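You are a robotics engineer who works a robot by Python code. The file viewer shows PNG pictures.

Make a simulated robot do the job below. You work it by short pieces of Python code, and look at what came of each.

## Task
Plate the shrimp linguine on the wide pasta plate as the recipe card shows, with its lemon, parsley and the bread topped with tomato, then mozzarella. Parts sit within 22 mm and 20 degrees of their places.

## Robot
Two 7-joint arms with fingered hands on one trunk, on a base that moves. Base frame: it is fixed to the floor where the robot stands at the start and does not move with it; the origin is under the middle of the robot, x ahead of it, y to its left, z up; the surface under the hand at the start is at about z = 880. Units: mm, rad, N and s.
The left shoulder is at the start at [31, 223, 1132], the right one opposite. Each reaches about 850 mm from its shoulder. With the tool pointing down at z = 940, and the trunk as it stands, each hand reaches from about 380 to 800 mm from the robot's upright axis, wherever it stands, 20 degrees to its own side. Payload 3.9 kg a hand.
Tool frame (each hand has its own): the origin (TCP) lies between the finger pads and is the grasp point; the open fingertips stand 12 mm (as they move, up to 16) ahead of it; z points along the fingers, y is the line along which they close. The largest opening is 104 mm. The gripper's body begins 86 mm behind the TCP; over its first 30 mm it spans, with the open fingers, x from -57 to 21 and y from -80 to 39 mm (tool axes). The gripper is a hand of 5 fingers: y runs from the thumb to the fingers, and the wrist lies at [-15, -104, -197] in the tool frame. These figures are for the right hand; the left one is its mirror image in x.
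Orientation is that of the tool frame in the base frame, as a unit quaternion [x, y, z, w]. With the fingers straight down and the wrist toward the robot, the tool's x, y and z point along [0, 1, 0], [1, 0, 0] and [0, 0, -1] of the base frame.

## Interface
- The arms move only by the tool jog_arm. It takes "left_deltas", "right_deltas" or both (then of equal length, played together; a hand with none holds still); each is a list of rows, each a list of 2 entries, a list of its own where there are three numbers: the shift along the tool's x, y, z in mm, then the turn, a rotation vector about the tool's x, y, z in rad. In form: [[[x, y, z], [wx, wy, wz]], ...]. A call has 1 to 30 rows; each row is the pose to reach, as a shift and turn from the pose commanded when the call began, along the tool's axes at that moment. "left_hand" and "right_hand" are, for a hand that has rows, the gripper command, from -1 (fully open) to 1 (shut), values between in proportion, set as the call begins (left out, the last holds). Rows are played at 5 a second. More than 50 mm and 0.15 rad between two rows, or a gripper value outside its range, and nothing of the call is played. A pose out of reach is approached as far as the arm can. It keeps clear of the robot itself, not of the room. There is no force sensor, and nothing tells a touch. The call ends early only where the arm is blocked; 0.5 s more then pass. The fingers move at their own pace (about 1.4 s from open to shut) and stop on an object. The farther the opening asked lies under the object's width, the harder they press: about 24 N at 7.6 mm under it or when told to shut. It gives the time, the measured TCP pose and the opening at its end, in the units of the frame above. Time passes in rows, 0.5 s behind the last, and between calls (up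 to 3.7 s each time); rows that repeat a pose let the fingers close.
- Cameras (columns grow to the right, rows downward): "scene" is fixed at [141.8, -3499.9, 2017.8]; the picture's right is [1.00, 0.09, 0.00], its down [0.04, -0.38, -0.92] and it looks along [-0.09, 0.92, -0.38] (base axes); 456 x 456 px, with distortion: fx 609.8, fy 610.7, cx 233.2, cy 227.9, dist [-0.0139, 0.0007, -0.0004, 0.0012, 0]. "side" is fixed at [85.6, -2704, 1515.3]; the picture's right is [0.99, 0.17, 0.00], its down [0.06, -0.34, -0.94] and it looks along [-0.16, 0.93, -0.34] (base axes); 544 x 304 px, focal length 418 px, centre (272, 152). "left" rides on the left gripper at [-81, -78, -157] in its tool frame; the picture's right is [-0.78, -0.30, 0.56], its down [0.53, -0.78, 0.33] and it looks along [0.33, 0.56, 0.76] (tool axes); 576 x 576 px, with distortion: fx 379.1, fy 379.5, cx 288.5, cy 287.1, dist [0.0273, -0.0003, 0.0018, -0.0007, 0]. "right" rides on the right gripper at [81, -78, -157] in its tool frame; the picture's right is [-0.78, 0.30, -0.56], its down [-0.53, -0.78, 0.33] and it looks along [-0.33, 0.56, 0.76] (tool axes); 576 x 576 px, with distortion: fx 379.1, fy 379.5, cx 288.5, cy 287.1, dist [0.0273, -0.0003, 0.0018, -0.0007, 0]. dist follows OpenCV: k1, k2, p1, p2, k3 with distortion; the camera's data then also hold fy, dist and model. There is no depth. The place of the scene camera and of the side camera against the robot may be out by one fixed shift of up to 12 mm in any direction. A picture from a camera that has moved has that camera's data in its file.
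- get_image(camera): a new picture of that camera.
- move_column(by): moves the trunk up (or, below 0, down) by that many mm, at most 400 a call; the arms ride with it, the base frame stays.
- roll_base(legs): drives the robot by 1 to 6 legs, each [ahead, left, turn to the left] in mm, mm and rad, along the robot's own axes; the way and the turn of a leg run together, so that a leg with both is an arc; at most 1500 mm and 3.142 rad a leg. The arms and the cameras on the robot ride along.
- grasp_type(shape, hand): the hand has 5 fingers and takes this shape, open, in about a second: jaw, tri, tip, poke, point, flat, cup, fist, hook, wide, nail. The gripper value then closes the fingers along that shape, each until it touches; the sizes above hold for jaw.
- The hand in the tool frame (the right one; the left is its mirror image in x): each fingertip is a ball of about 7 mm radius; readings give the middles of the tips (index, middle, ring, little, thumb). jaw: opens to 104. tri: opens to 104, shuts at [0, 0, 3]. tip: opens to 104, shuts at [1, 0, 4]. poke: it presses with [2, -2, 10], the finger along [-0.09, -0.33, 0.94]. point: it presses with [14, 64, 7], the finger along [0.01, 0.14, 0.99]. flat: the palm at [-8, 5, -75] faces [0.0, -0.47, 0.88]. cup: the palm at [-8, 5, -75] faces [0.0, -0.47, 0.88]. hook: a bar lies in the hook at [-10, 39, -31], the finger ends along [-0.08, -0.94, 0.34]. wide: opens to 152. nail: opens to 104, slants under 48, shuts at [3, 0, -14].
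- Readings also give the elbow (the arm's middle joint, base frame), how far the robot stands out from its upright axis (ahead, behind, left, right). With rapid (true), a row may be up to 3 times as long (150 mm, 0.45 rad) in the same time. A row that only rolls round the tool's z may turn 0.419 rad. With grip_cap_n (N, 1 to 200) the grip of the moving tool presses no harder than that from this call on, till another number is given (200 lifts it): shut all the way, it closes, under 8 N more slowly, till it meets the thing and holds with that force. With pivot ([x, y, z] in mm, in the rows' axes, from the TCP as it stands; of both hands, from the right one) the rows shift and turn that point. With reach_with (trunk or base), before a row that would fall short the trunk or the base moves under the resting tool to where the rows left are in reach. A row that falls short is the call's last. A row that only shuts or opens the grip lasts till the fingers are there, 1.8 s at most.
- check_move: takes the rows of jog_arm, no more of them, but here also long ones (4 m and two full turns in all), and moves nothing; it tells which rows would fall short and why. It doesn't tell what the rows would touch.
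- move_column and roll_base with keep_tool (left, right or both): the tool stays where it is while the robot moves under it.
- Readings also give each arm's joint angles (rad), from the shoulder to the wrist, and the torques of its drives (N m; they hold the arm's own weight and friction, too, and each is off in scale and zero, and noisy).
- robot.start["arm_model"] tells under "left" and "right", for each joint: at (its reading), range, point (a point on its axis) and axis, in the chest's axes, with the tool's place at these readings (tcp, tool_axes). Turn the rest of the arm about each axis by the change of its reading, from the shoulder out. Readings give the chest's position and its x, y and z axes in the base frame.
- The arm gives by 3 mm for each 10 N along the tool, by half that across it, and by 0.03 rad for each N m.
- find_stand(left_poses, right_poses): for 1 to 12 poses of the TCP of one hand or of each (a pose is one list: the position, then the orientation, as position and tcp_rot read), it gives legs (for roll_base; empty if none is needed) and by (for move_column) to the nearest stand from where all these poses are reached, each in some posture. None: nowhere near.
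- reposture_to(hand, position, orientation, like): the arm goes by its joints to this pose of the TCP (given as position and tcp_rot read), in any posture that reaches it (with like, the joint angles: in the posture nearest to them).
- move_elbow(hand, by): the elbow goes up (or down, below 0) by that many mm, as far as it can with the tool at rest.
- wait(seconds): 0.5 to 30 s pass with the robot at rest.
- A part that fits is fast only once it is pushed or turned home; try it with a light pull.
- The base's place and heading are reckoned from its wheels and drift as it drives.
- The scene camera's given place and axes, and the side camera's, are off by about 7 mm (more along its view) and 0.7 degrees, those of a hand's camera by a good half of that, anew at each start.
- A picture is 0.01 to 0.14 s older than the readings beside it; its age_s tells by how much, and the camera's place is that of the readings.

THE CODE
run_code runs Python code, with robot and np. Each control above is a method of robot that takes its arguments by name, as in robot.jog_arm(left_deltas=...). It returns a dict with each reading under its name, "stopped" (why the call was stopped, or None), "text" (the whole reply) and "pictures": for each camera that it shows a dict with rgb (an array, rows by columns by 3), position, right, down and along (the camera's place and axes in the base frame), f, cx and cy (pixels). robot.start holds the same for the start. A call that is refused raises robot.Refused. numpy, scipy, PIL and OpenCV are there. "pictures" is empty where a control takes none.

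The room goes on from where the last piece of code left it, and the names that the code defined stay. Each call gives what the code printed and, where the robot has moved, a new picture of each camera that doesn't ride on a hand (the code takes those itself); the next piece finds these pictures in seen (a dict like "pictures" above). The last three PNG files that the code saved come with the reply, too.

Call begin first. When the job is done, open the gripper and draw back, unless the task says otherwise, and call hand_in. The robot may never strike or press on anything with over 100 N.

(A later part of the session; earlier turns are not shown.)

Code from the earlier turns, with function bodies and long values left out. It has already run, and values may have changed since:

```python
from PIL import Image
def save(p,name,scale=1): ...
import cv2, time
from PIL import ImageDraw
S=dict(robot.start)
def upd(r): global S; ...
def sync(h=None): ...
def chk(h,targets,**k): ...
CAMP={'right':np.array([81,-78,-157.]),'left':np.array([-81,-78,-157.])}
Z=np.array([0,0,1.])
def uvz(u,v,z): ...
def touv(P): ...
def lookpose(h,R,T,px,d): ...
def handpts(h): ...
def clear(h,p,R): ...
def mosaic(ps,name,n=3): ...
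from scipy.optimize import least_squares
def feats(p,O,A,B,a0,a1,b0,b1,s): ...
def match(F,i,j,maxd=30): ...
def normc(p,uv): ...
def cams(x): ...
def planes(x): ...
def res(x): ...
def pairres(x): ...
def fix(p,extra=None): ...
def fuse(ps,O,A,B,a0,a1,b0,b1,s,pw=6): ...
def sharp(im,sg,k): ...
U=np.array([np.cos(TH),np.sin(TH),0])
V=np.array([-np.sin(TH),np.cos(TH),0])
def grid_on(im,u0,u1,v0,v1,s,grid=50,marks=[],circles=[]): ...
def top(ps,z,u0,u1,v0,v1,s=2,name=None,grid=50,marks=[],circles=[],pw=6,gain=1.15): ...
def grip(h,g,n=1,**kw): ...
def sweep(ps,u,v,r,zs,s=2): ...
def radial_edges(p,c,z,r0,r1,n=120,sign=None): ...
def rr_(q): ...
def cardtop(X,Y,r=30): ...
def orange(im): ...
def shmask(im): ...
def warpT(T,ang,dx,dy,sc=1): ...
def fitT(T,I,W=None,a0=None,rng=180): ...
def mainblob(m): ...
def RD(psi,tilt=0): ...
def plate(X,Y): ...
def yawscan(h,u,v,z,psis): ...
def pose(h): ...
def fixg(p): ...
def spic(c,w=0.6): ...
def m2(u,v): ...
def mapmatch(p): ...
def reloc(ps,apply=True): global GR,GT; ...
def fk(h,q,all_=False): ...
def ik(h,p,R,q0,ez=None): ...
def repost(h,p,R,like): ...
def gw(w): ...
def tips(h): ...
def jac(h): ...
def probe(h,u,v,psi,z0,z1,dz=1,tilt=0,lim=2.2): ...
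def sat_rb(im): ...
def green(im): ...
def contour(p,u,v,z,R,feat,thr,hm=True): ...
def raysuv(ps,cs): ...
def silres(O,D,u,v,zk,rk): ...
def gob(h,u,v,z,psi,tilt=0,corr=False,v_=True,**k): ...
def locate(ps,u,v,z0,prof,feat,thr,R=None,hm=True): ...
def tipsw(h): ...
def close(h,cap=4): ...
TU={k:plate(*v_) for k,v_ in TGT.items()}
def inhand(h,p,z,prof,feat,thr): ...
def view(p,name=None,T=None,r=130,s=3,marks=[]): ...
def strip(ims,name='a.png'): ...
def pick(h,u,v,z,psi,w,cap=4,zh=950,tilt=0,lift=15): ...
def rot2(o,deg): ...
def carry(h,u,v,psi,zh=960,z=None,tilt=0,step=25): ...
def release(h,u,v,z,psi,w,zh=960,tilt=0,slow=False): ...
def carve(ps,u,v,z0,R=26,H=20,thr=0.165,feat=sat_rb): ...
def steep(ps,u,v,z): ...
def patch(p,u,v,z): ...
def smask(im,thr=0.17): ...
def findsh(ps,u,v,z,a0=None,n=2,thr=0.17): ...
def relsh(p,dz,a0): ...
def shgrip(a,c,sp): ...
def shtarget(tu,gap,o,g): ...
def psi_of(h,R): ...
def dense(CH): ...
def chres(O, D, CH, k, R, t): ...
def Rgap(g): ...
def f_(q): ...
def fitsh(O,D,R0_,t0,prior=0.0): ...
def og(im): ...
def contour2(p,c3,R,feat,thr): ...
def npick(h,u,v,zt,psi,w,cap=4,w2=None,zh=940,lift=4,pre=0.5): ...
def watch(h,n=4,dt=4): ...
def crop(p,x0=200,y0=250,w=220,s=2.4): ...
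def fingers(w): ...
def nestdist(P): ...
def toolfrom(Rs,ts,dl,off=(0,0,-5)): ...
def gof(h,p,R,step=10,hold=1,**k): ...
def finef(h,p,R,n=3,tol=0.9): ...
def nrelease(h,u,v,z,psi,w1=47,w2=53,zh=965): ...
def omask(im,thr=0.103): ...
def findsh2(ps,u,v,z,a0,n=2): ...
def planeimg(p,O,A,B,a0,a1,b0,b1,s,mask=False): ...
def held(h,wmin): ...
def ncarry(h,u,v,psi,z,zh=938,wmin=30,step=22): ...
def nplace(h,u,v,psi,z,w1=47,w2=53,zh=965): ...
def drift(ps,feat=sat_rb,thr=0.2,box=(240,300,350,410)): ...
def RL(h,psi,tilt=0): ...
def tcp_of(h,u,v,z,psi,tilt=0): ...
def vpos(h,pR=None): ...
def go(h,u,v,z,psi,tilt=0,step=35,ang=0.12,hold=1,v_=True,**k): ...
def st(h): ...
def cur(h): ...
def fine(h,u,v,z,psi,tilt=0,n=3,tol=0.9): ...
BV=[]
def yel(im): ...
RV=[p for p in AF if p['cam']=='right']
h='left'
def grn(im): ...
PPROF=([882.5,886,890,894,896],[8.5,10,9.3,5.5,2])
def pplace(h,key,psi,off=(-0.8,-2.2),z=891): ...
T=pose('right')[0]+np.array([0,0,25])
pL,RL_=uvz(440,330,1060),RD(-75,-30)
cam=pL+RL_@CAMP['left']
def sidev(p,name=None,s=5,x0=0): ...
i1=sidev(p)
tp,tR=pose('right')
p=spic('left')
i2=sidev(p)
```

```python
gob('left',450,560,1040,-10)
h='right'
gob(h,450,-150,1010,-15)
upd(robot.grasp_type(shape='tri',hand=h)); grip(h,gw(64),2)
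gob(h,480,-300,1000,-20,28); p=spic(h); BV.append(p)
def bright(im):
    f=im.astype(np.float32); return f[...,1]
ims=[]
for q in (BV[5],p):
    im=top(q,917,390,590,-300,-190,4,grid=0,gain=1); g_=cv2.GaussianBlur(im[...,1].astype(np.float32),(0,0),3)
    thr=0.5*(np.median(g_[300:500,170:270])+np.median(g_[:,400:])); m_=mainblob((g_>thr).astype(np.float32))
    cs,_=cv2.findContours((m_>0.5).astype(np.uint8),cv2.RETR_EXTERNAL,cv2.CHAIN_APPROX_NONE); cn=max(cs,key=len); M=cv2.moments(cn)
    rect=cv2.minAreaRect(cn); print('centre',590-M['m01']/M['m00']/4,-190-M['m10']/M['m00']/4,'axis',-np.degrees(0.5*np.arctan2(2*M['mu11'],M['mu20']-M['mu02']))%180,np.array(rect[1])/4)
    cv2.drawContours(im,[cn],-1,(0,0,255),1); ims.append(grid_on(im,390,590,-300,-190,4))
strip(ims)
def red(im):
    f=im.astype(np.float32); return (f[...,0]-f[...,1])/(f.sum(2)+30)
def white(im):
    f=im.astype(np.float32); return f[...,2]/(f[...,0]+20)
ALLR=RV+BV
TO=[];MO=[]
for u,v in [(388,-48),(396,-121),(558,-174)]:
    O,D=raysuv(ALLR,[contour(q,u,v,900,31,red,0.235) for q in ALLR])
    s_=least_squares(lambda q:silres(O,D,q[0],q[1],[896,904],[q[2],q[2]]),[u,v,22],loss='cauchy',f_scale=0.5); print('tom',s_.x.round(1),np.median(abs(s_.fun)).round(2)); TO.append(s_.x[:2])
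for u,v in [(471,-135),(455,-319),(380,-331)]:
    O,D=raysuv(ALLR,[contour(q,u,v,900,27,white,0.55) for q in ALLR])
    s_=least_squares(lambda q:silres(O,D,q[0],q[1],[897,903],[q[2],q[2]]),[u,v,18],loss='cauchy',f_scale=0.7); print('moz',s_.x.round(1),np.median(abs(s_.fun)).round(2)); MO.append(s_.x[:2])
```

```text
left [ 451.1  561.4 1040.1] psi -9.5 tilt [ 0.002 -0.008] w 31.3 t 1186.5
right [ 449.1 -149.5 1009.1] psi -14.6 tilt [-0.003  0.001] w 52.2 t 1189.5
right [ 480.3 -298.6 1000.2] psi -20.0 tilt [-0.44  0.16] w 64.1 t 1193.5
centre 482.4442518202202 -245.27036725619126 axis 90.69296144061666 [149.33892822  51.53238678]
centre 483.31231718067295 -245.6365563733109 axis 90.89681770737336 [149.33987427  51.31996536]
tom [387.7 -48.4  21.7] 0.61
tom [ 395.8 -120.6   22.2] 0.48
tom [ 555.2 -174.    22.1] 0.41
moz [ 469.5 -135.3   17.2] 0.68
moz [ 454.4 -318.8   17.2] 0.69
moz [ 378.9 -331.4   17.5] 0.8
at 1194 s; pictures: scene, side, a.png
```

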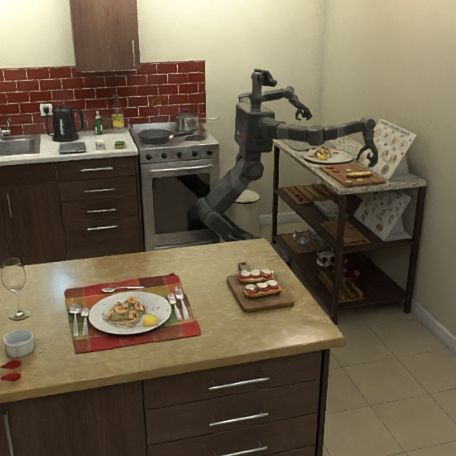

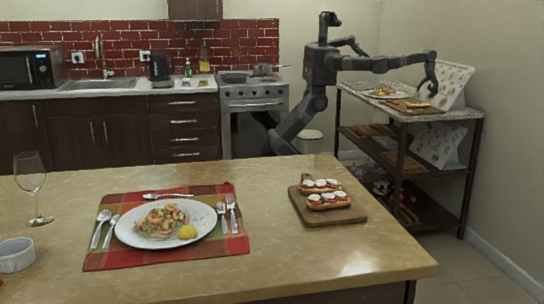

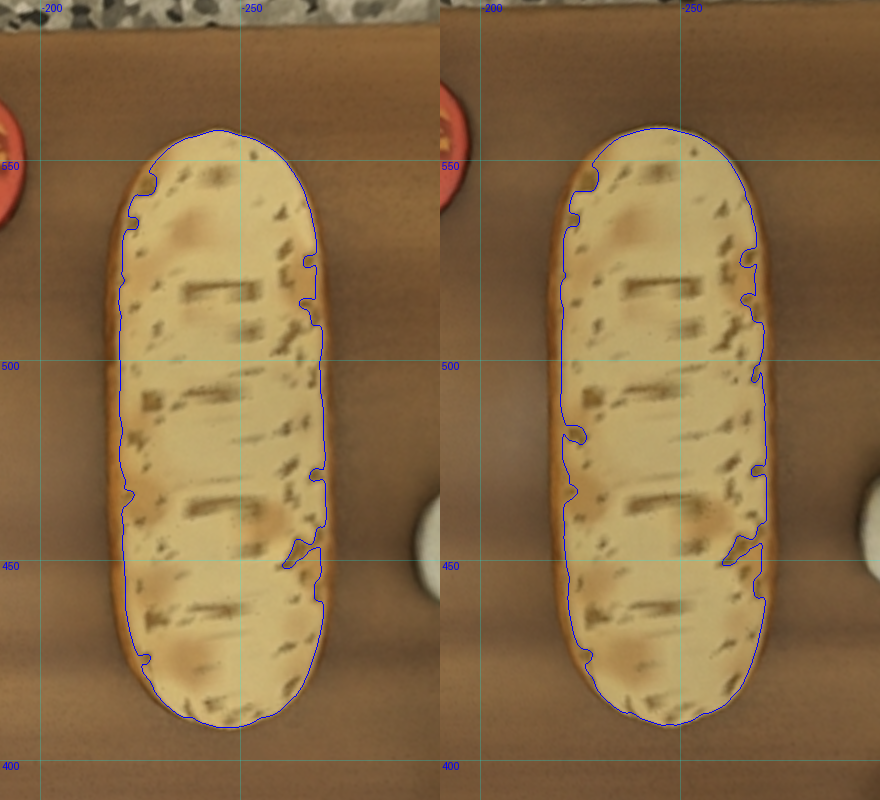

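```python
BR=np.array([483.2,-245.3]); psi=-89.2; AL=34
pu,pv=BR+rot2((0.8,-AL),psi)
print(pu,pv)
gob(h,pu,pv,965,psi,grip=gw(66),hold=3)
gob(h,pu,pv,935,psi,step=8); fine(h,pu,pv,935,psi,n=2)
gob(h,pu,pv,910.5,psi,step=3,hold=2); fine(h,pu,pv,910.5,psi,n=1); a=spic(h,0)
close(h,7); st(h); b=spic(h,0)
gob(h,pu,pv,919,psi,step=2); c=spic(h)
ws=watch(h,3,3)
mosaic([x_['rgb'][130:530,0:400] for x_ in [a,b,c]+ws],'a.png')
def flow(p,q,box):
    x0,y0,x1,y1=box; A=cv2.cvtColor(p['rgb'],cv2.COLOR_RGB2GRAY).astype(np.float32); B=cv2.cvtColor(q['rgb'],cv2.COLOR_RGB2GRAY).astype(np.float32)
    return np.round(cv2.phaseCorrelate(A[y0:y1,x0:x1],B[y0:y1,x0:x1],cv2.createHanningWindow((x1-x0,y1-y0),cv2.CV_32F))[0],1)
```

```text
449.214483927955 -246.5746361507384
right [ 448.2 -246.1  964.3] psi -89.1 tilt [-0.003 -0.004] w 65.8 t 1197.0
right [ 449.8 -246.6  935.4] psi -88.9 tilt [-0.002 -0.002] w 65.8 t 1198.2
right [ 449.8 -246.3  909.5] psi -88.9 tilt [-0.002 -0.002] w 65.8 t 1200.9
w 51.3 1202.6
w 50.9 1203.3
[[8.6, 33.4, 4.2], [-8.9, 32.3, 3.6], [-25.2, -7.4, -63.4], [-36.2, -7.2, -69.3], [-0.3, -34.0, 3.1]]
right [ 449.9 -246.3  909.6] psi -88.9 tilt [-0.002 -0.002] w 50.9 t 1203.3
right [ 449.1 -246.4  917.8] psi -88.9 tilt [-0.002  0.   ] w 50.9 t 1204.6
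1208.2 50.5 [8.9, 31.9, 4.3] [-0.8, -34.2, 3.2]
1211.2 50.5 [8.9, 31.9, 4.3] [1.2, -33.8, 3.1]
1214.2 47.3 [8.9, 30.3, 4.8] [1.2, -33.1, 2.6]
at 1214 s; pictures: scene, side, a.png
```

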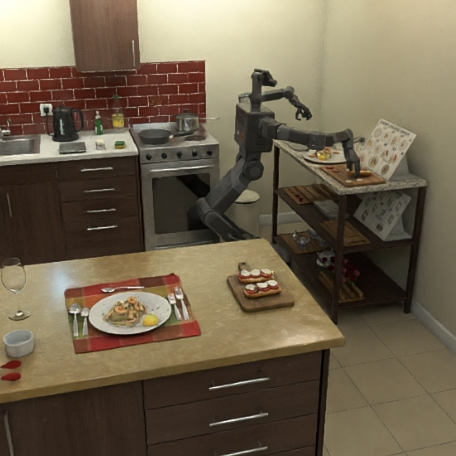

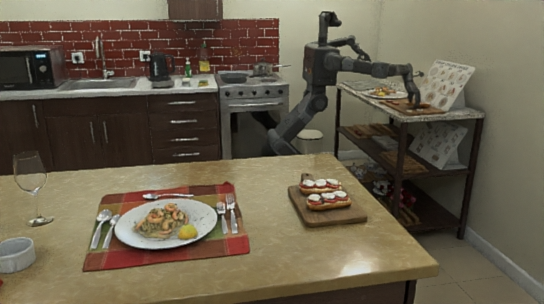

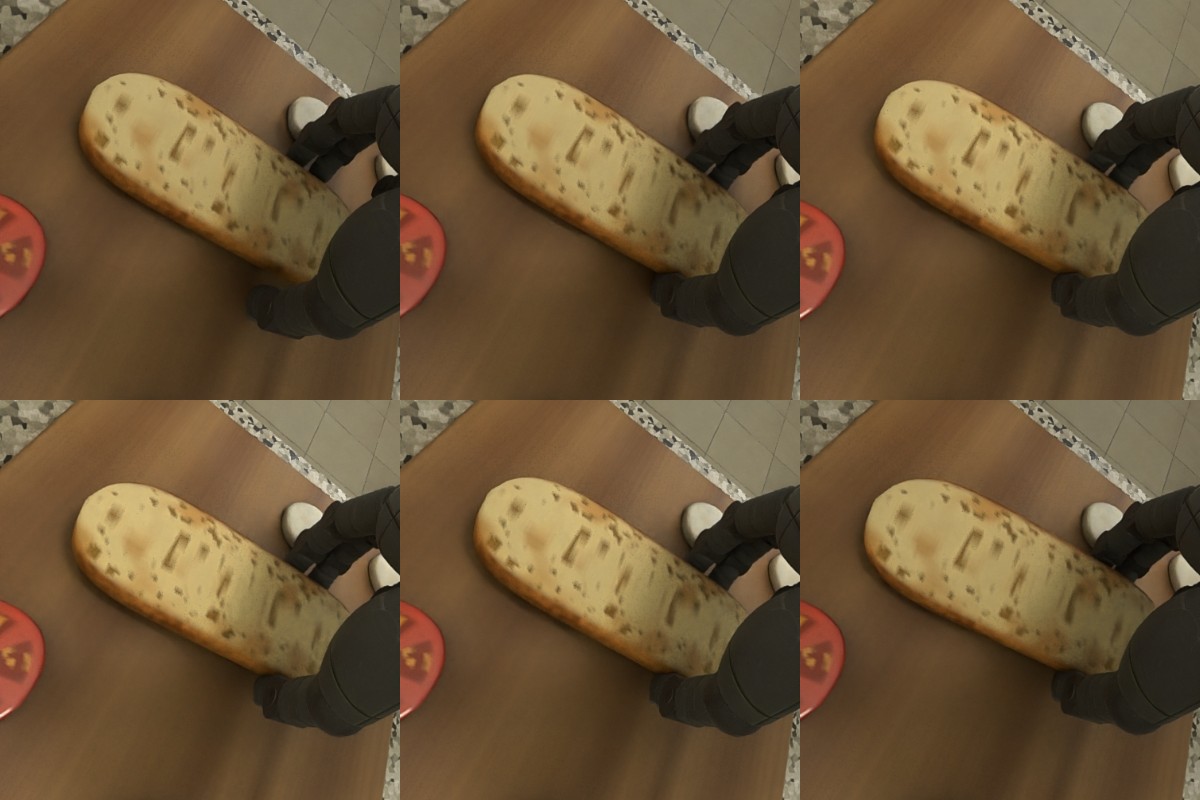

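```python
gob(h,pu,pv,911,psi,step=2.5,hold=1); a=spic(h,0)
grip(h,gw(66),3); b=spic(h,0)
gob(h,pu,pv,935,psi,step=5,hold=0); gob(h,pu,pv,975,psi,step=12)
gob(h,480,-300,1000,-20,28); p=spic(h)
def findbread(q,u,v,z,ax):
    a_=np.radians(ax); A=np.sin(a_)*U-np.cos(a_)*V; B=np.cross(Z,A)
    im=planeimg(q,uvz(u,v,z),A,B,-95,95,-45,45,3); return im
BT=cv2.cvtColor(findbread(BV[-1],*BR,917,90.8),cv2.COLOR_RGB2GRAY).astype(np.float32)
BM=np.zeros(BT.shape,np.uint8); cv2.ellipse(BM,(285,135),(215,72),0,0,360,1,-1)
def fitbread(q,u,v,z,ax):
    from scipy.optimize import minimize
    hp=lambda g:cv2.GaussianBlur(g,(0,0),2.5)-cv2.GaussianBlur(g,(0,0),14)
    T=hp(BT)[BM>0]; T=T-T.mean()
    def c(x_):
        G=hp(cv2.cvtColor(findbread(q,x_[0],x_[1],z,x_[2]),cv2.COLOR_RGB2GRAY).astype(np.float32))[BM>0]; G=G-G.mean(); return -(G@T)/np.linalg.norm(G)/np.linalg.norm(T)
    cand=sorted([(c((u+du,v+dv,ax+da)),u+du,v+dv,ax+da) for du in(-6,-3,0,3,6) for dv in(-6,-3,0,3,6) for da in(-4,0,4)])[0]
    x0=np.array(cand[1:],float); r=minimize(c,x0,method='Nelder-Mead',options=dict(initial_simplex=np.vstack([x0,x0+np.eye(3)*1.5]),xatol=0.1,fatol=1e-3)); print('bread',r.x.round(1),round(-r.fun,2)); return r.x
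BP=fitbread(p,*BR,917,90.8)
mosaic([a['rgb'][130:530,0:400],b['rgb'][130:530,0:400],top(p,917,390,590,-350,-150,2,marks=[BP])],'a.png')
```

```text
right [ 449.  -247.1  911.6] psi -88.9 tilt [-0.002 -0.002] w 46.6 t 1215.3
right [ 450.5 -247.   934.9] psi -88.9 tilt [-0.002  0.   ] w 67.5 t 1218.8
right [ 448.4 -246.   974.6] psi -88.9 tilt [-0.002 -0.002] w 67.5 t 1220.1
right [ 482.3 -300.7  998.5] psi -19.8 tilt [-0.443  0.162] w 67.5 t 1222.9
bread [ 483.7 -243.4   91.7] 0.99
at 1223 s; pictures: scene, side, a.png
```

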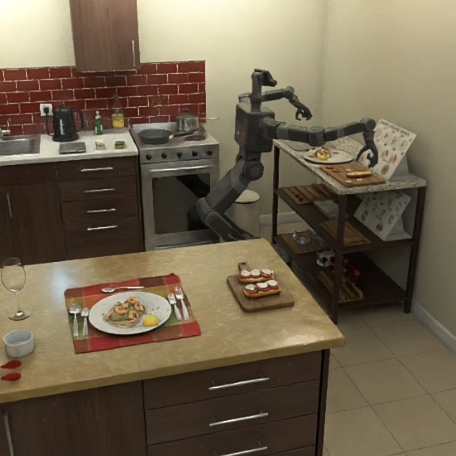

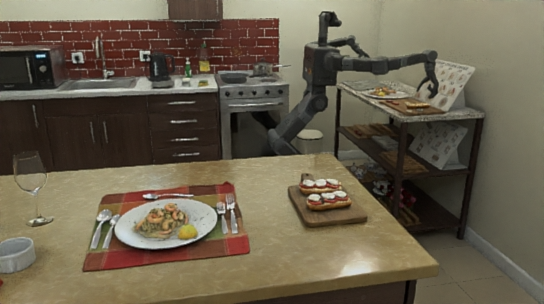

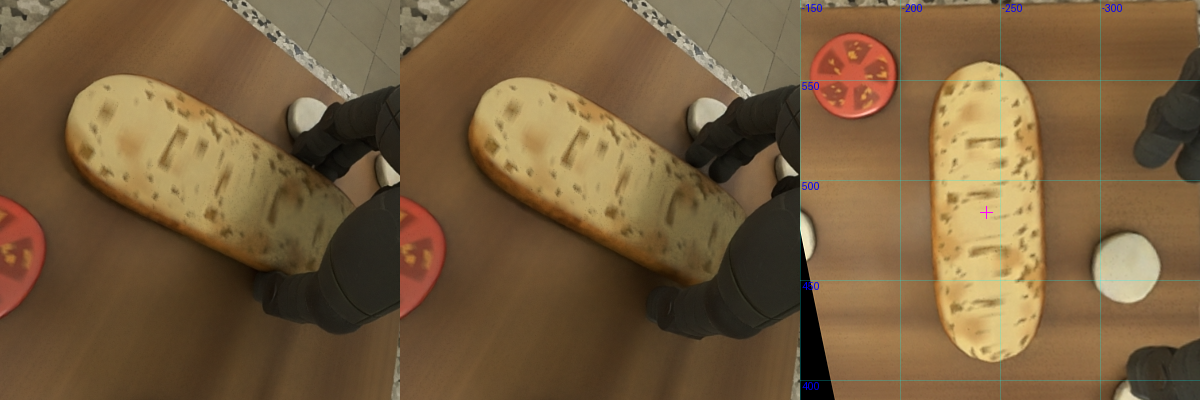

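```python
BR=BP[:2]; psi=BP[2]-180
pu,pv=BR+rot2((0.8,0),psi)
gob(h,pu,pv,965,psi,grip=gw(64),hold=3)
gob(h,pu,pv,935,psi,step=8); fine(h,pu,pv,935,psi,n=2)
ims=[]
for z in (919,916,913,910):
    gob(h,pu,pv,z,psi,step=3,hold=2,v_=False)
    for i in range(2): grip(h,1,grip_cap_n=2.5)
    upd(robot.wait(seconds=1)); ft=np.array(S['right_fingertips']); print(z,vpos(h).round(1),S['right_grip_width'],(ft[:2,1].mean()-ft[4,1]).round(1))
    ims.append(spic(h,0)['rgb'][130:530,0:400]); grip(h,gw(63),3)
mosaic(ims,'a.png',2)
```

```text
right [ 484.1 -243.5  964.9] psi -88.2 tilt [-0.004  0.003] w 65.0 t 1226.3
right [ 484.7 -244.2  934.8] psi -88.1 tilt [-0.004  0.001] w 65.0 t 1227.5
919 [ 483.4 -243.4  919.8] 52.1 68.8
916 [ 482.7 -243.9  916.2] 53.6 69.0
913 [ 483.1 -243.8  913.4] 54.0 69.2
910 [ 483.2 -243.5  909.7] 54.7 69.5
at 1249 s; pictures: scene, side, a.png
```

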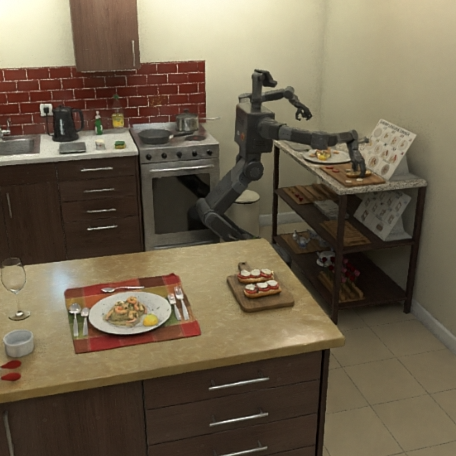

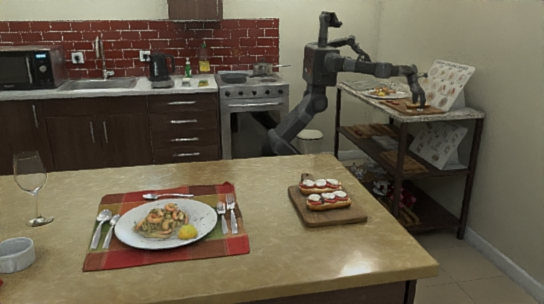

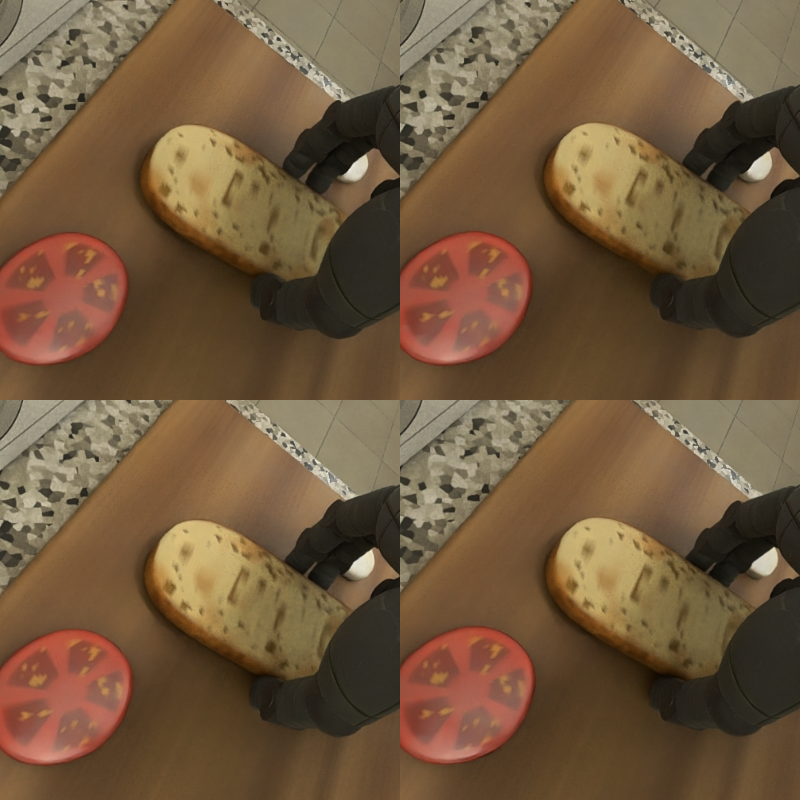

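```python
gob(h,pu,pv,912,psi,step=3,hold=2)
close(h,4); st(h); b=spic(h,0)
gob(h,pu,pv,919,psi,step=2); c=spic(h)
ws=watch(h,4,4)
for q in [c]+ws: print(flow(b,q,(160,270,256,366)),flow(b,q,(250,320,314,384)))
mosaic([x_['rgb'][130:530,0:400] for x_ in [b,c]+ws],'a.png')
```

```text
right [ 484.6 -243.2  912.4] psi -88.1 tilt [-0.004  0.001] w 63.5 t 1249.9
w 52.8 1251.2
w 53.0 1251.6
[[10.1, 32.9, 3.1], [-8.6, 33.4, 4.3], [-25.1, -6.1, -61.2], [-37.1, -7.3, -66.9], [0.6, -36.4, 2.5]]
right [ 484.6 -243.2  912.2] psi -88.1 tilt [-0.004  0.001] w 53.0 t 1251.6
right [ 483.2 -243.   918.2] psi -88.1 tilt [-0.004  0.001] w 53.0 t 1252.9
1257.5 53.0 [10.1, 32.9, 3.1] [0.6, -36.4, 2.5]
1261.5 53.0 [10.1, 32.9, 3.1] [0.6, -36.4, 2.5]
1265.5 53.0 [10.1, 32.9, 3.1] [0.6, -36.4, 2.5]
1269.5 53.0 [10.1, 32.9, 3.1] [0.6, -36.4, 2.5]
[-0.3  0.1] [0.  0.1]
[-0.4  0.1] [0.1 0. ]
[-0.4  0.1] [-0.1 -0. ]
[-0.3  0.1] [-0. -0.]
[-0.4  0.1] [-0.1  0.1]
at 1269 s; pictures: scene, side, a.png
```

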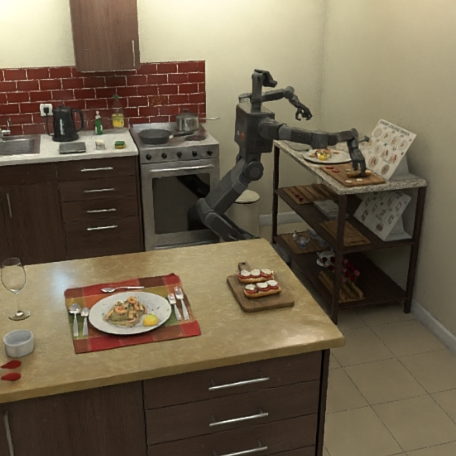

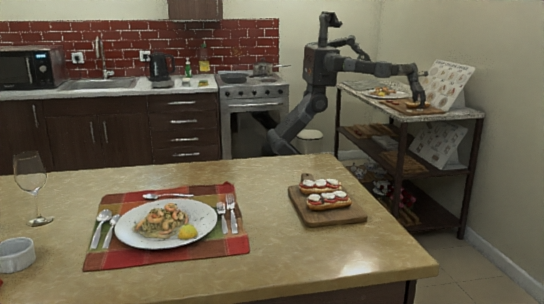

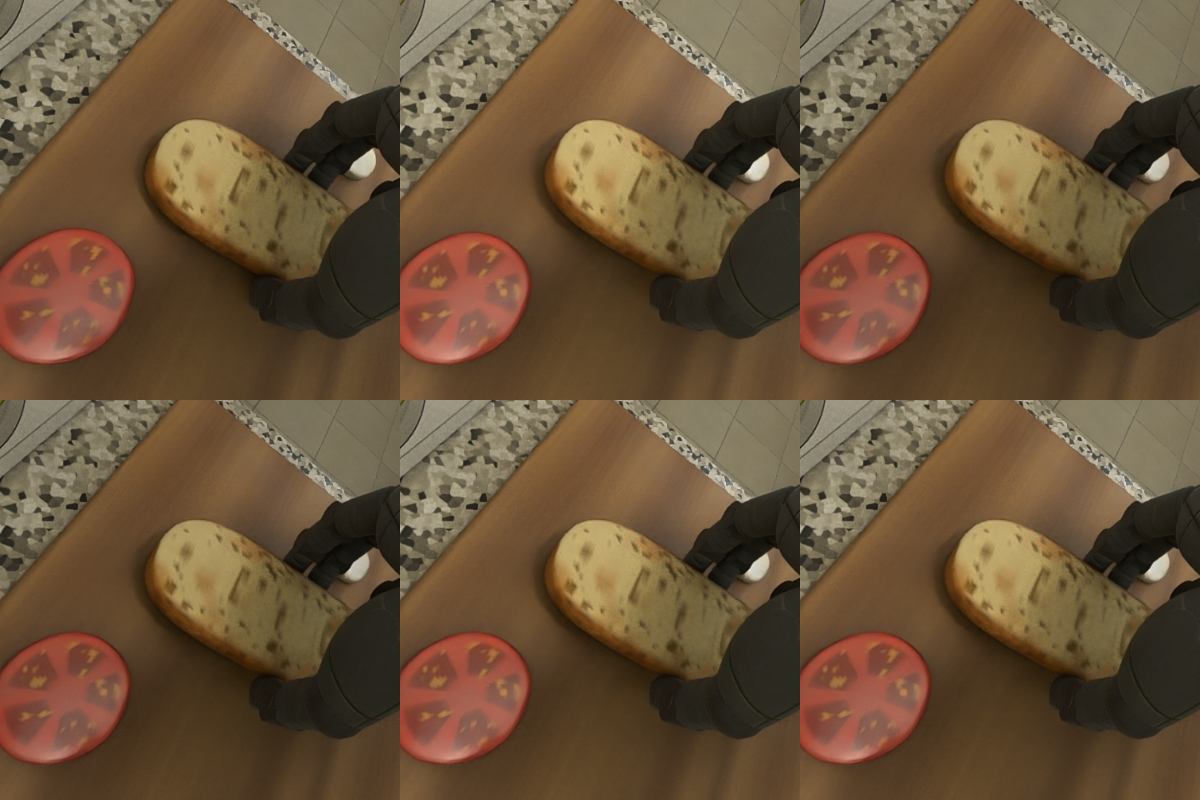

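```python
AX=130.4; psi=AX-180
t=TU['t2']+rot2((16+1.2,0),psi)
print(chk(h,[(uvz(pu,pv,945),RD(-88)),(uvz(*t,945),RD(psi)),(uvz(*t,903),RD(psi))]).split('\n')[0])
gob(h,pu,pv,945,-88.2,step=6,hold=0); held(h,50)
gob(h,*t,945,psi,step=18,ang=0.06); held(h,50); fine(h,*t,945,psi,n=2); a=spic(h,0); print(flow(b,a,(160,270,256,366)))
gob(h,*t,925,psi,step=4); held(h,50); a2=spic(h)
mosaic([a,a2],'a.png',2)
```

```text
every row is in reach
right [ 483.4 -243.   943.8] psi -88.1 tilt [-0.004  0.001] w 53.0 t 1270.9
right [539.1 144.4 944.6] psi -49.5 tilt [-0.004 -0.001] w 52.5 t 1276.5
[-2.8  0.7]
right [540.1 142.3 924.6] psi -49.5 tilt [-0.004 -0.003] w 52.5 t 1280.3
at 1281 s; pictures: scene, side, a.png
```

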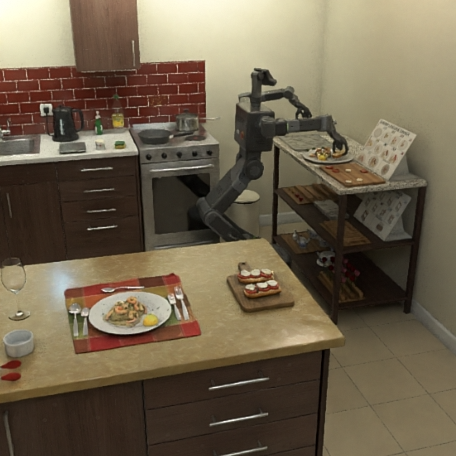

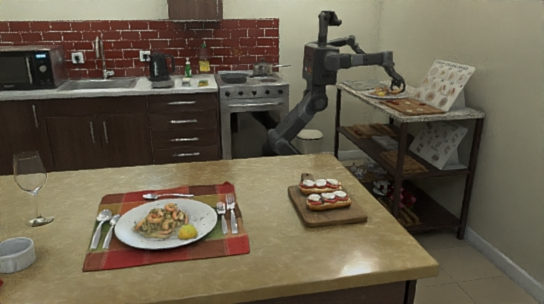

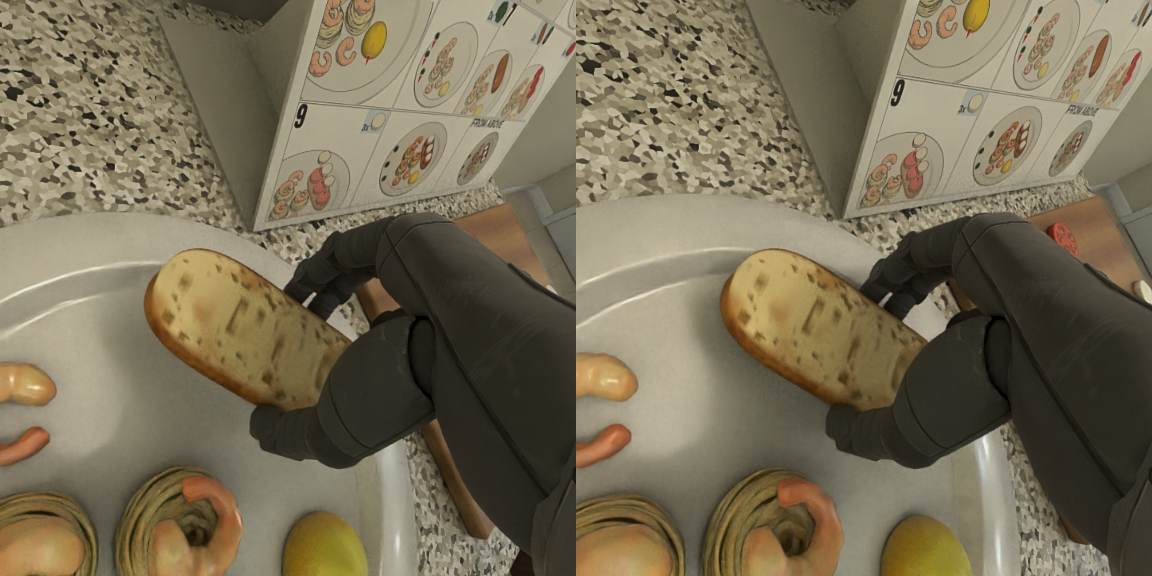

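```python
gob(h,*t,908,psi,step=3,hold=1); fine(h,*t,908,psi,n=2)
gob(h,*t,903,psi,step=1.3,hold=2); a=spic(h,0.5)
grip(h,gw(61),3); st(h); b=spic(h,0)
gob(h,*t,935,psi,step=4,hold=0); gob(h,*t,985,psi,step=10)
gob(h,545,110,1010,-10,28); p=spic(h)
BP=fitbread(p,*(TU['t2']+rot2((16,0),psi)),907.7,AX)
mosaic([a,b,top(p,907.7,430,622,70,262,3,marks=[BP,TU['t2']])],'a.png')
```

```text
right [540.2 143.9 907.8] psi -49.5 tilt [-0.004 -0.001] w 52.5 t 1282.5
right [540.5 143.9 904. ] psi -49.5 tilt [-0.002 -0.   ] w 52.8 t 1284.3
right [540.2 143.7 902.8] psi -49.5 tilt [-0.004 -0.001] w 60.7 t 1286.3
right [540.9 143.3 934.9] psi -49.5 tilt [-0.004 -0.001] w 60.7 t 1288.2
right [540.3 143.5 985.9] psi -49.5 tilt [-0.004 -0.003] w 60.7 t 1289.6
right [ 545.4  109.5 1010.4] psi -10.0 tilt [-0.464  0.084] w 60.7 t 1291.9
bread [540.4 145.8 128.5] 0.96
at 1293 s; pictures: scene, side, a.png
```

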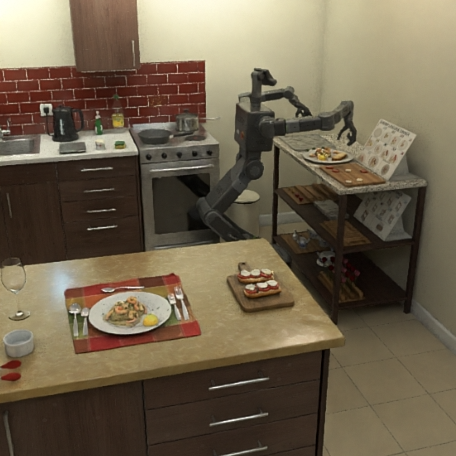

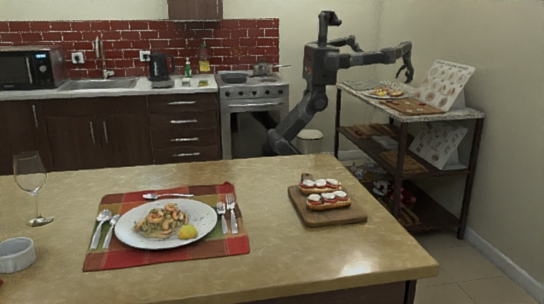

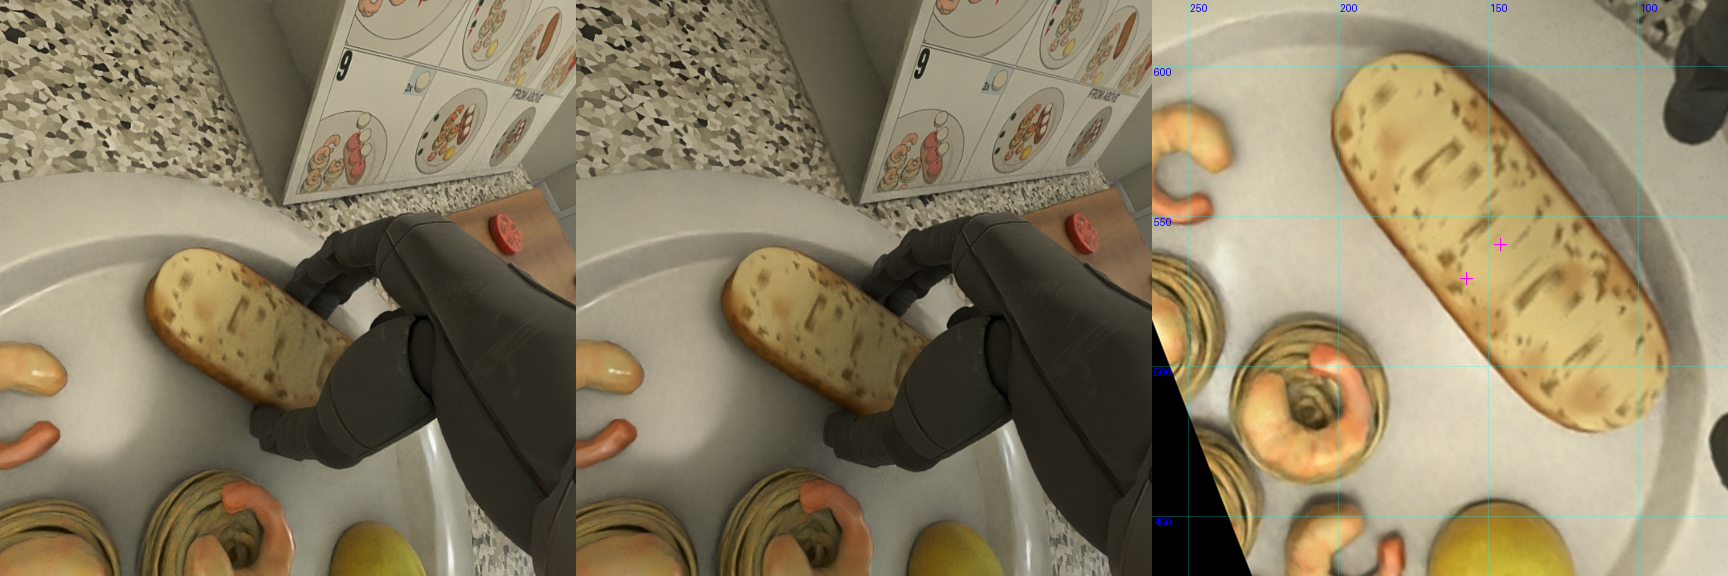

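```python
AL=37; psi0=BP[2]-180; t0=BP[:2]+rot2((0.8,-AL),psi0)
psi=AX-180; t=TU['t2']+rot2((1.0+1.2,-AL),psi)
gob(h,*t0,965,psi0,grip=gw(62),hold=2)
gob(h,*t0,930,psi0,step=8); fine(h,*t0,930,psi0,n=2)
gob(h,*t0,907,psi0,step=3,hold=2); a=spic(h,0)
close(h,4); st(h)
gob(h,*t,907.8,psi,step=2.2,hold=2); b=spic(h,0.5)
grip(h,gw(61),3); st(h)
gob(h,*t,935,psi,step=4,hold=0); gob(h,*t,985,psi,step=10)
gob(h,540,120,1010,-10,28); p=spic(h)
BP=fitbread(p,*TU['t2'],907.7,AX); print(TU['t2'])
mosaic([a,b,top(p,907.7,430,622,70,262,3,marks=[BP,TU['t1'],TU['t2'],TU['t3']])],'a.png')
```

```text
right [512.2 121.9 965.3] psi -51.5 tilt [0.002 0.   ] w 61.5 t 1294.8
right [513.1 120.5 929. ] psi -51.2 tilt [ 0.    -0.002] w 61.5 t 1296.2
right [513.7 123.5 907.1] psi -51.2 tilt [ 0.    -0.002] w 61.5 t 1300.8
w 51.1 1302.2
w 51.1 1302.5
[[9.0, 33.2, 3.7], [-9.2, 31.9, 3.2], [-24.5, -5.6, -60.8], [-36.0, -6.6, -66.4], [-0.3, -34.2, 3.4]]
right [513.7 123.6 907.1] psi -51.2 tilt [ 0.    -0.002] w 51.1 t 1302.5
right [502.6 132.1 906.2] psi -49.9 tilt [-0.001 -0.006] w 51.1 t 1304.4
right [502.7 132.2 906.3] psi -49.7 tilt [-0.001 -0.006] w 60.9 t 1306.5
right [503.5 131.8 933.7] psi -49.7 tilt [-0.001 -0.006] w 61.2 t 1308.3
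right [503.6 132.3 984.8] psi -49.7 tilt [-0.001 -0.006] w 61.2 t 1309.8
right [ 538.3  120.4 1008.4] psi -10.1 tilt [-0.466  0.08 ] w 61.2 t 1312.0
bread [529.  157.1 129.9] 0.96
[529.3 157.3]
at 1313 s; pictures: scene, side, a.png
```

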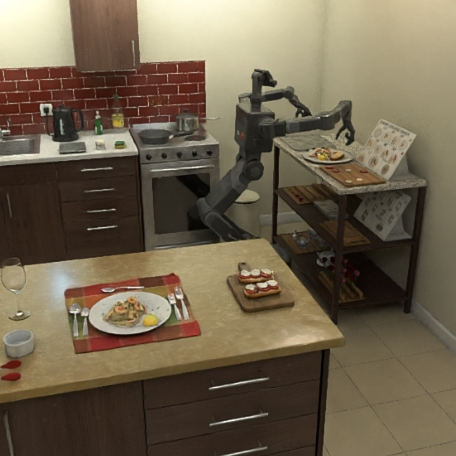

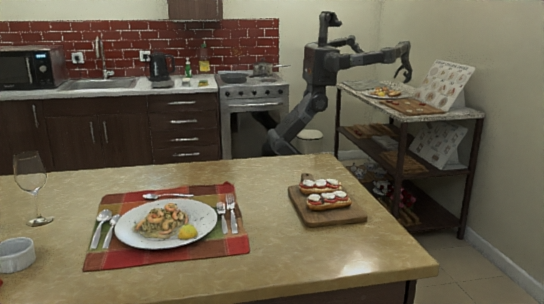

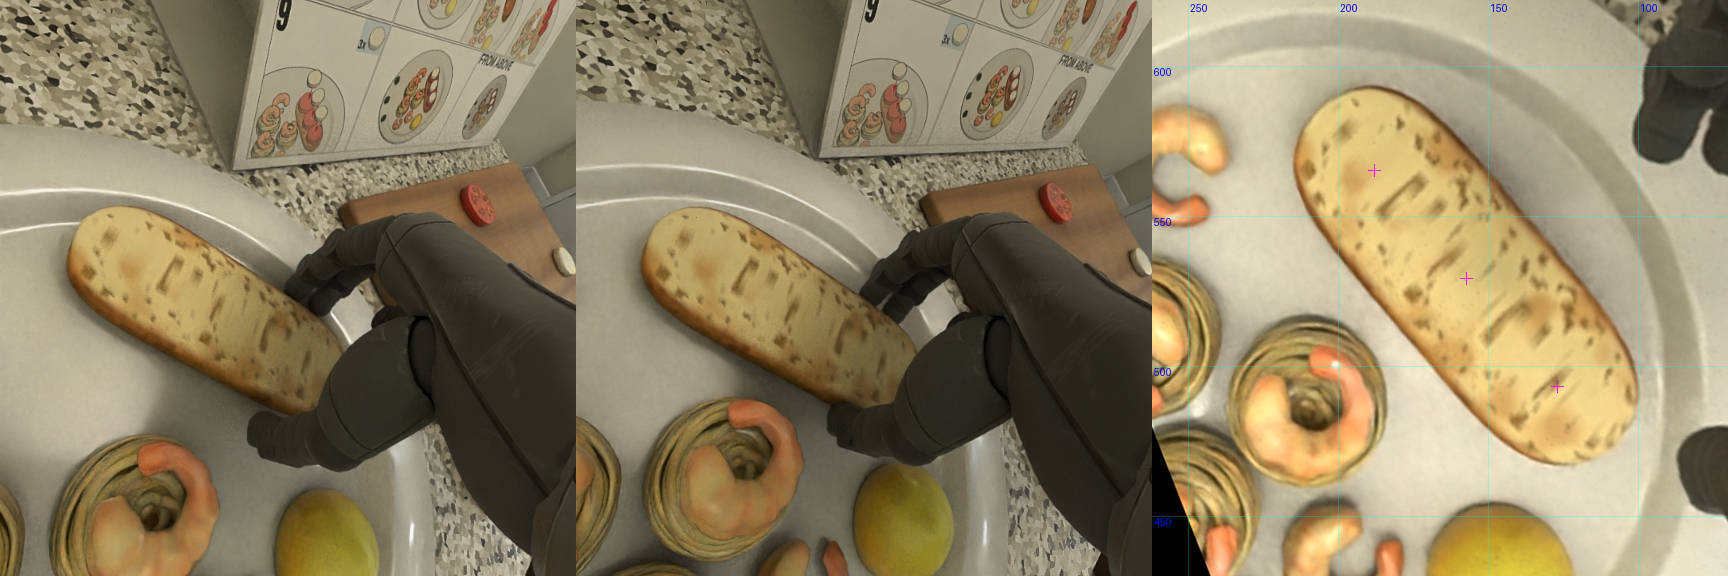

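```python
print('bread top',sweep([p,b],*TU['t1'],10,np.arange(900,915,.5)))
gob(h,430,-50,985,0)
upd(robot.grasp_type(shape='nail',hand=h))
def discpick(h,c,psi,w,w2,feat,thr,prof,cap=3,zt=890.2,xo=-1.2):
    gob(h,*c,945,psi,grip=gw(w),hold=3,v_=False); q=spic(h)
    c2=locate([q],*c,895.5,prof,feat,thr,hm=False); print('vs map',(c2-c).round(1))
    c=0.5*(np.array(c)+c2) if np.linalg.norm(c2-c)<4 else np.array(c)
    pu,pv=c+rot2((0.5,xo),psi)
    a,b,cc=npick(h,pu,pv,zt,psi,w,cap=cap,w2=w2,lift=6,pre=0.6,zh=930)
    ws=watch(h,3,3)
    for q in [cc]+ws: print(flow(b,q,(230,300,326,396)),end=' ')
    mosaic([crop(x_) for x_ in [a,b,cc]+ws],'a.png')
    return b
TPROF=([896,904.5],[22.1,22.1]); MPROF=([896,903.3],[17.5,17.3])
b=discpick(h,TO[0],0,54,48,red,0.235,TPROF)
```

```text
bread top (911.0, np.float64(0.94), 2)
right [429.1 -50.8 984.8] psi 0.1 tilt [-0.004  0.002] w 61.2 t 1314.8
located [388.  -48.3] n 64 med 0.28
vs map [0.3 0.1]
right [387.8 -49.4 895.7] psi 0.1 tilt [-0.001  0.004] w 54.4 t 1321.7
right [387.1 -51.  889.8] psi 0.1 tilt [-0.004  0.002] w 45.1 t 1324.1
w 41.8 1324.8
w 41.8 1325.2
[[0.5, 28.6, -13.5], [-7.4, -4.4, -53.2], [-25.1, -6.3, -60.0], [-36.9, -7.7, -65.9], [0.8, -27.8, -15.0]]
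right [386.9 -50.8 889.8] psi 0.1 tilt [-0.004  0.002] w 41.8 t 1325.2
right [388.8 -50.3 895.6] psi 0.1 tilt [-0.004  0.002] w 41.8 t 1326.6
1330.2 41.8 [0.5, 28.6, -13.5] [0.8, -27.8, -15.0]
1333.2 41.8 [0.5, 28.6, -13.5] [0.8, -27.8, -15.0]
1336.2 41.8 [0.5, 28.6, -13.5] [0.8, -27.8, -15.0]
[-0.1  0. ] [-0.2 -0. ] [-0.2  0. ] [-0.2 -0.1]
at 1336 s; pictures: scene, side, a.png
```

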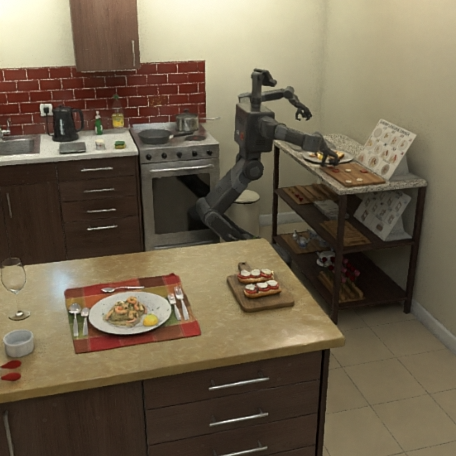

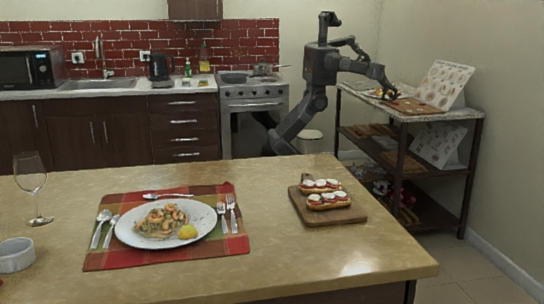

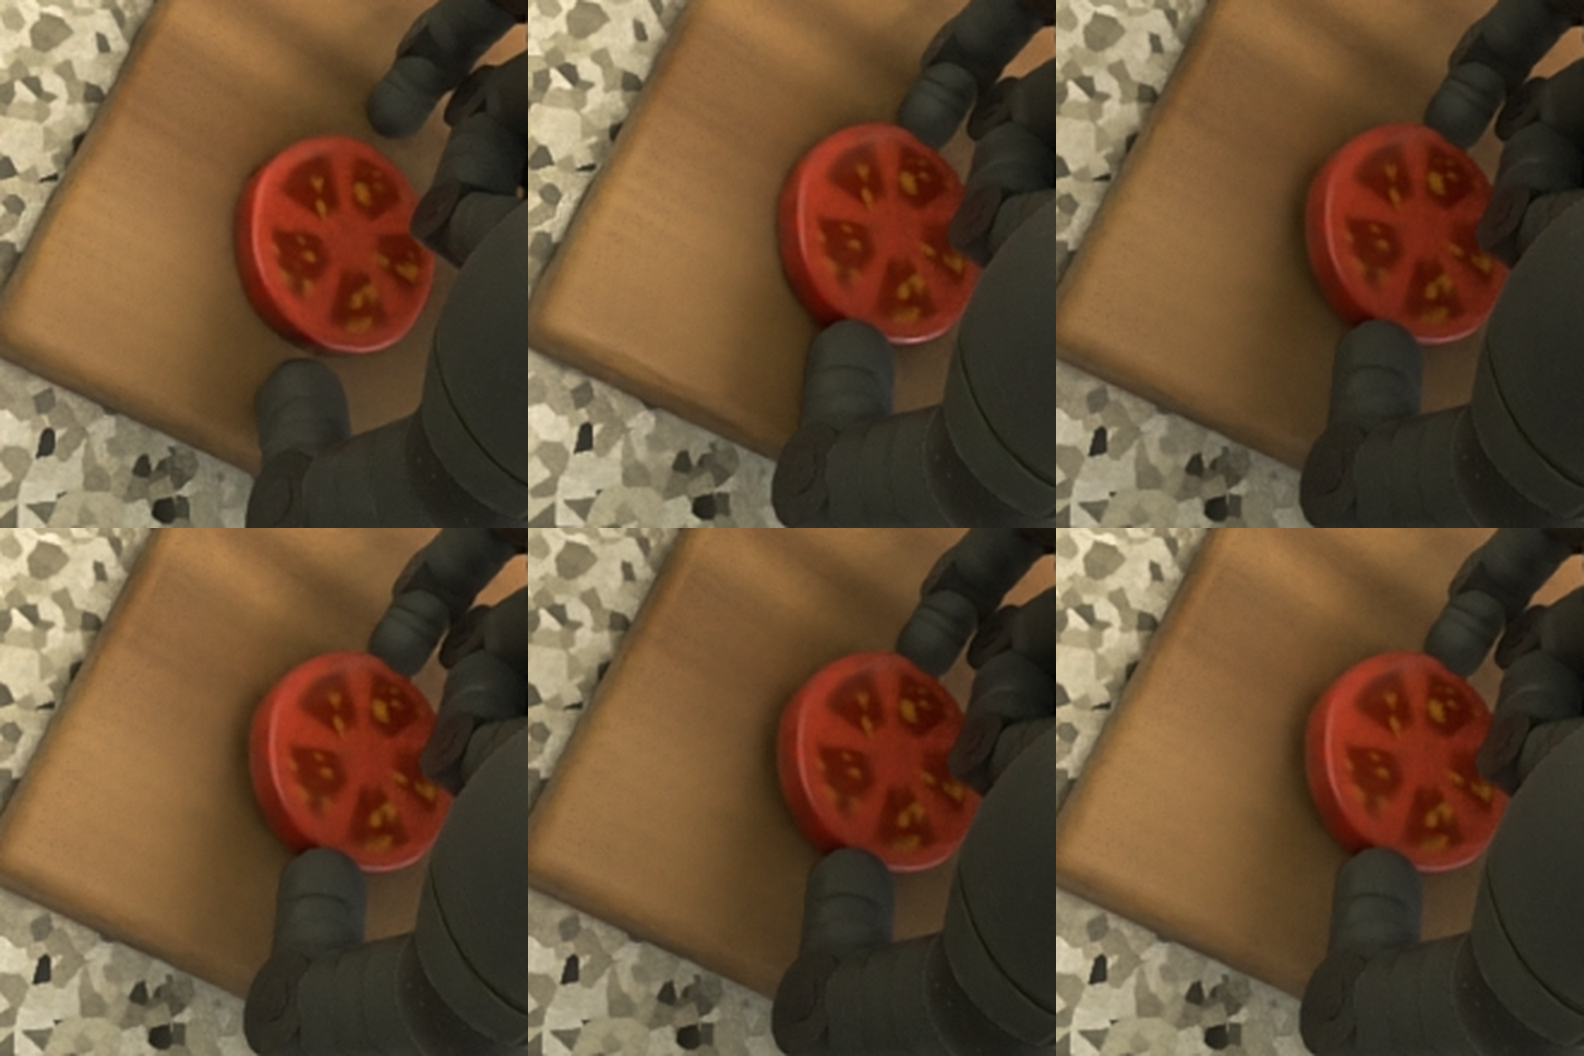

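```python
def discoff(h,b,feat,thr,prof,zb=895.5):
    P=vpos(h,b['tcp']); ps_=psi_of(h,b['tcp'][1]); c=locate([b],P[0],P[1],zb,prof,feat,thr,hm=False); o=rot2(c-P[:2],-ps_); print('in hand',o.round(1)); return o
def lower(h,t,psi,z0,z1,lim=1.6):
    es=[]
    for z in np.arange(z0,z1-0.01,-1.0):
        gob(h,*t,z,psi,step=1.5,hold=2,v_=False); e=vpos(h)[2]-z; es.append(e); print(round(z,1),round(e,1),end=' | ')
        if len(es)>2 and e-np.median(es[:-1])>lim: break
    print(); return z
ax=np.array([np.sin(np.radians(130)),-np.cos(np.radians(130))])
TP={'t2':np.array([529.2,157.1])}; TP['t1']=TP['t2']+48.3*ax; TP['t3']=TP['t2']-48.3*ax; print(TP,TU['t1'],TU['t3'])
o=discoff(h,b,red,0.235,TPROF)
psi=0; t=TP['t2']-rot2(o,psi)
a0=ncarry(h,*t,psi,904,zh=936,wmin=36,step=20)
z=lower(h,t,psi,908,902); a=spic(h,0); print(flow(b,a0,(230,300,326,396)),flow(b,a,(230,300,326,396)))
mosaic([crop(a0),crop(a)],'a.png',2)
```

```text
{'t2': array([529.2, 157.1]), 't1': array([566.1999466 , 188.14664155]), 't3': array([492.2000534 , 126.05335845])} [565.1 188. ] [493.1 126.7]
located [386.9 -47.6] n 61 med 0.28
in hand [-0.   3.2]
right [529.9 153.7 910.5] psi 0.1 tilt [-0.004  0.002] w 41.8 t 1344.9
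908.0 0.3 | 907.0 0.5 | 906.0 -0.6 | 905.0 0.4 | 904.0 0.3 | 903.0 0.7 | 902.0 0.2 | 
[-0.1  0. ] [-0.   0.1]
at 1350 s; pictures: scene, side, a.png
```

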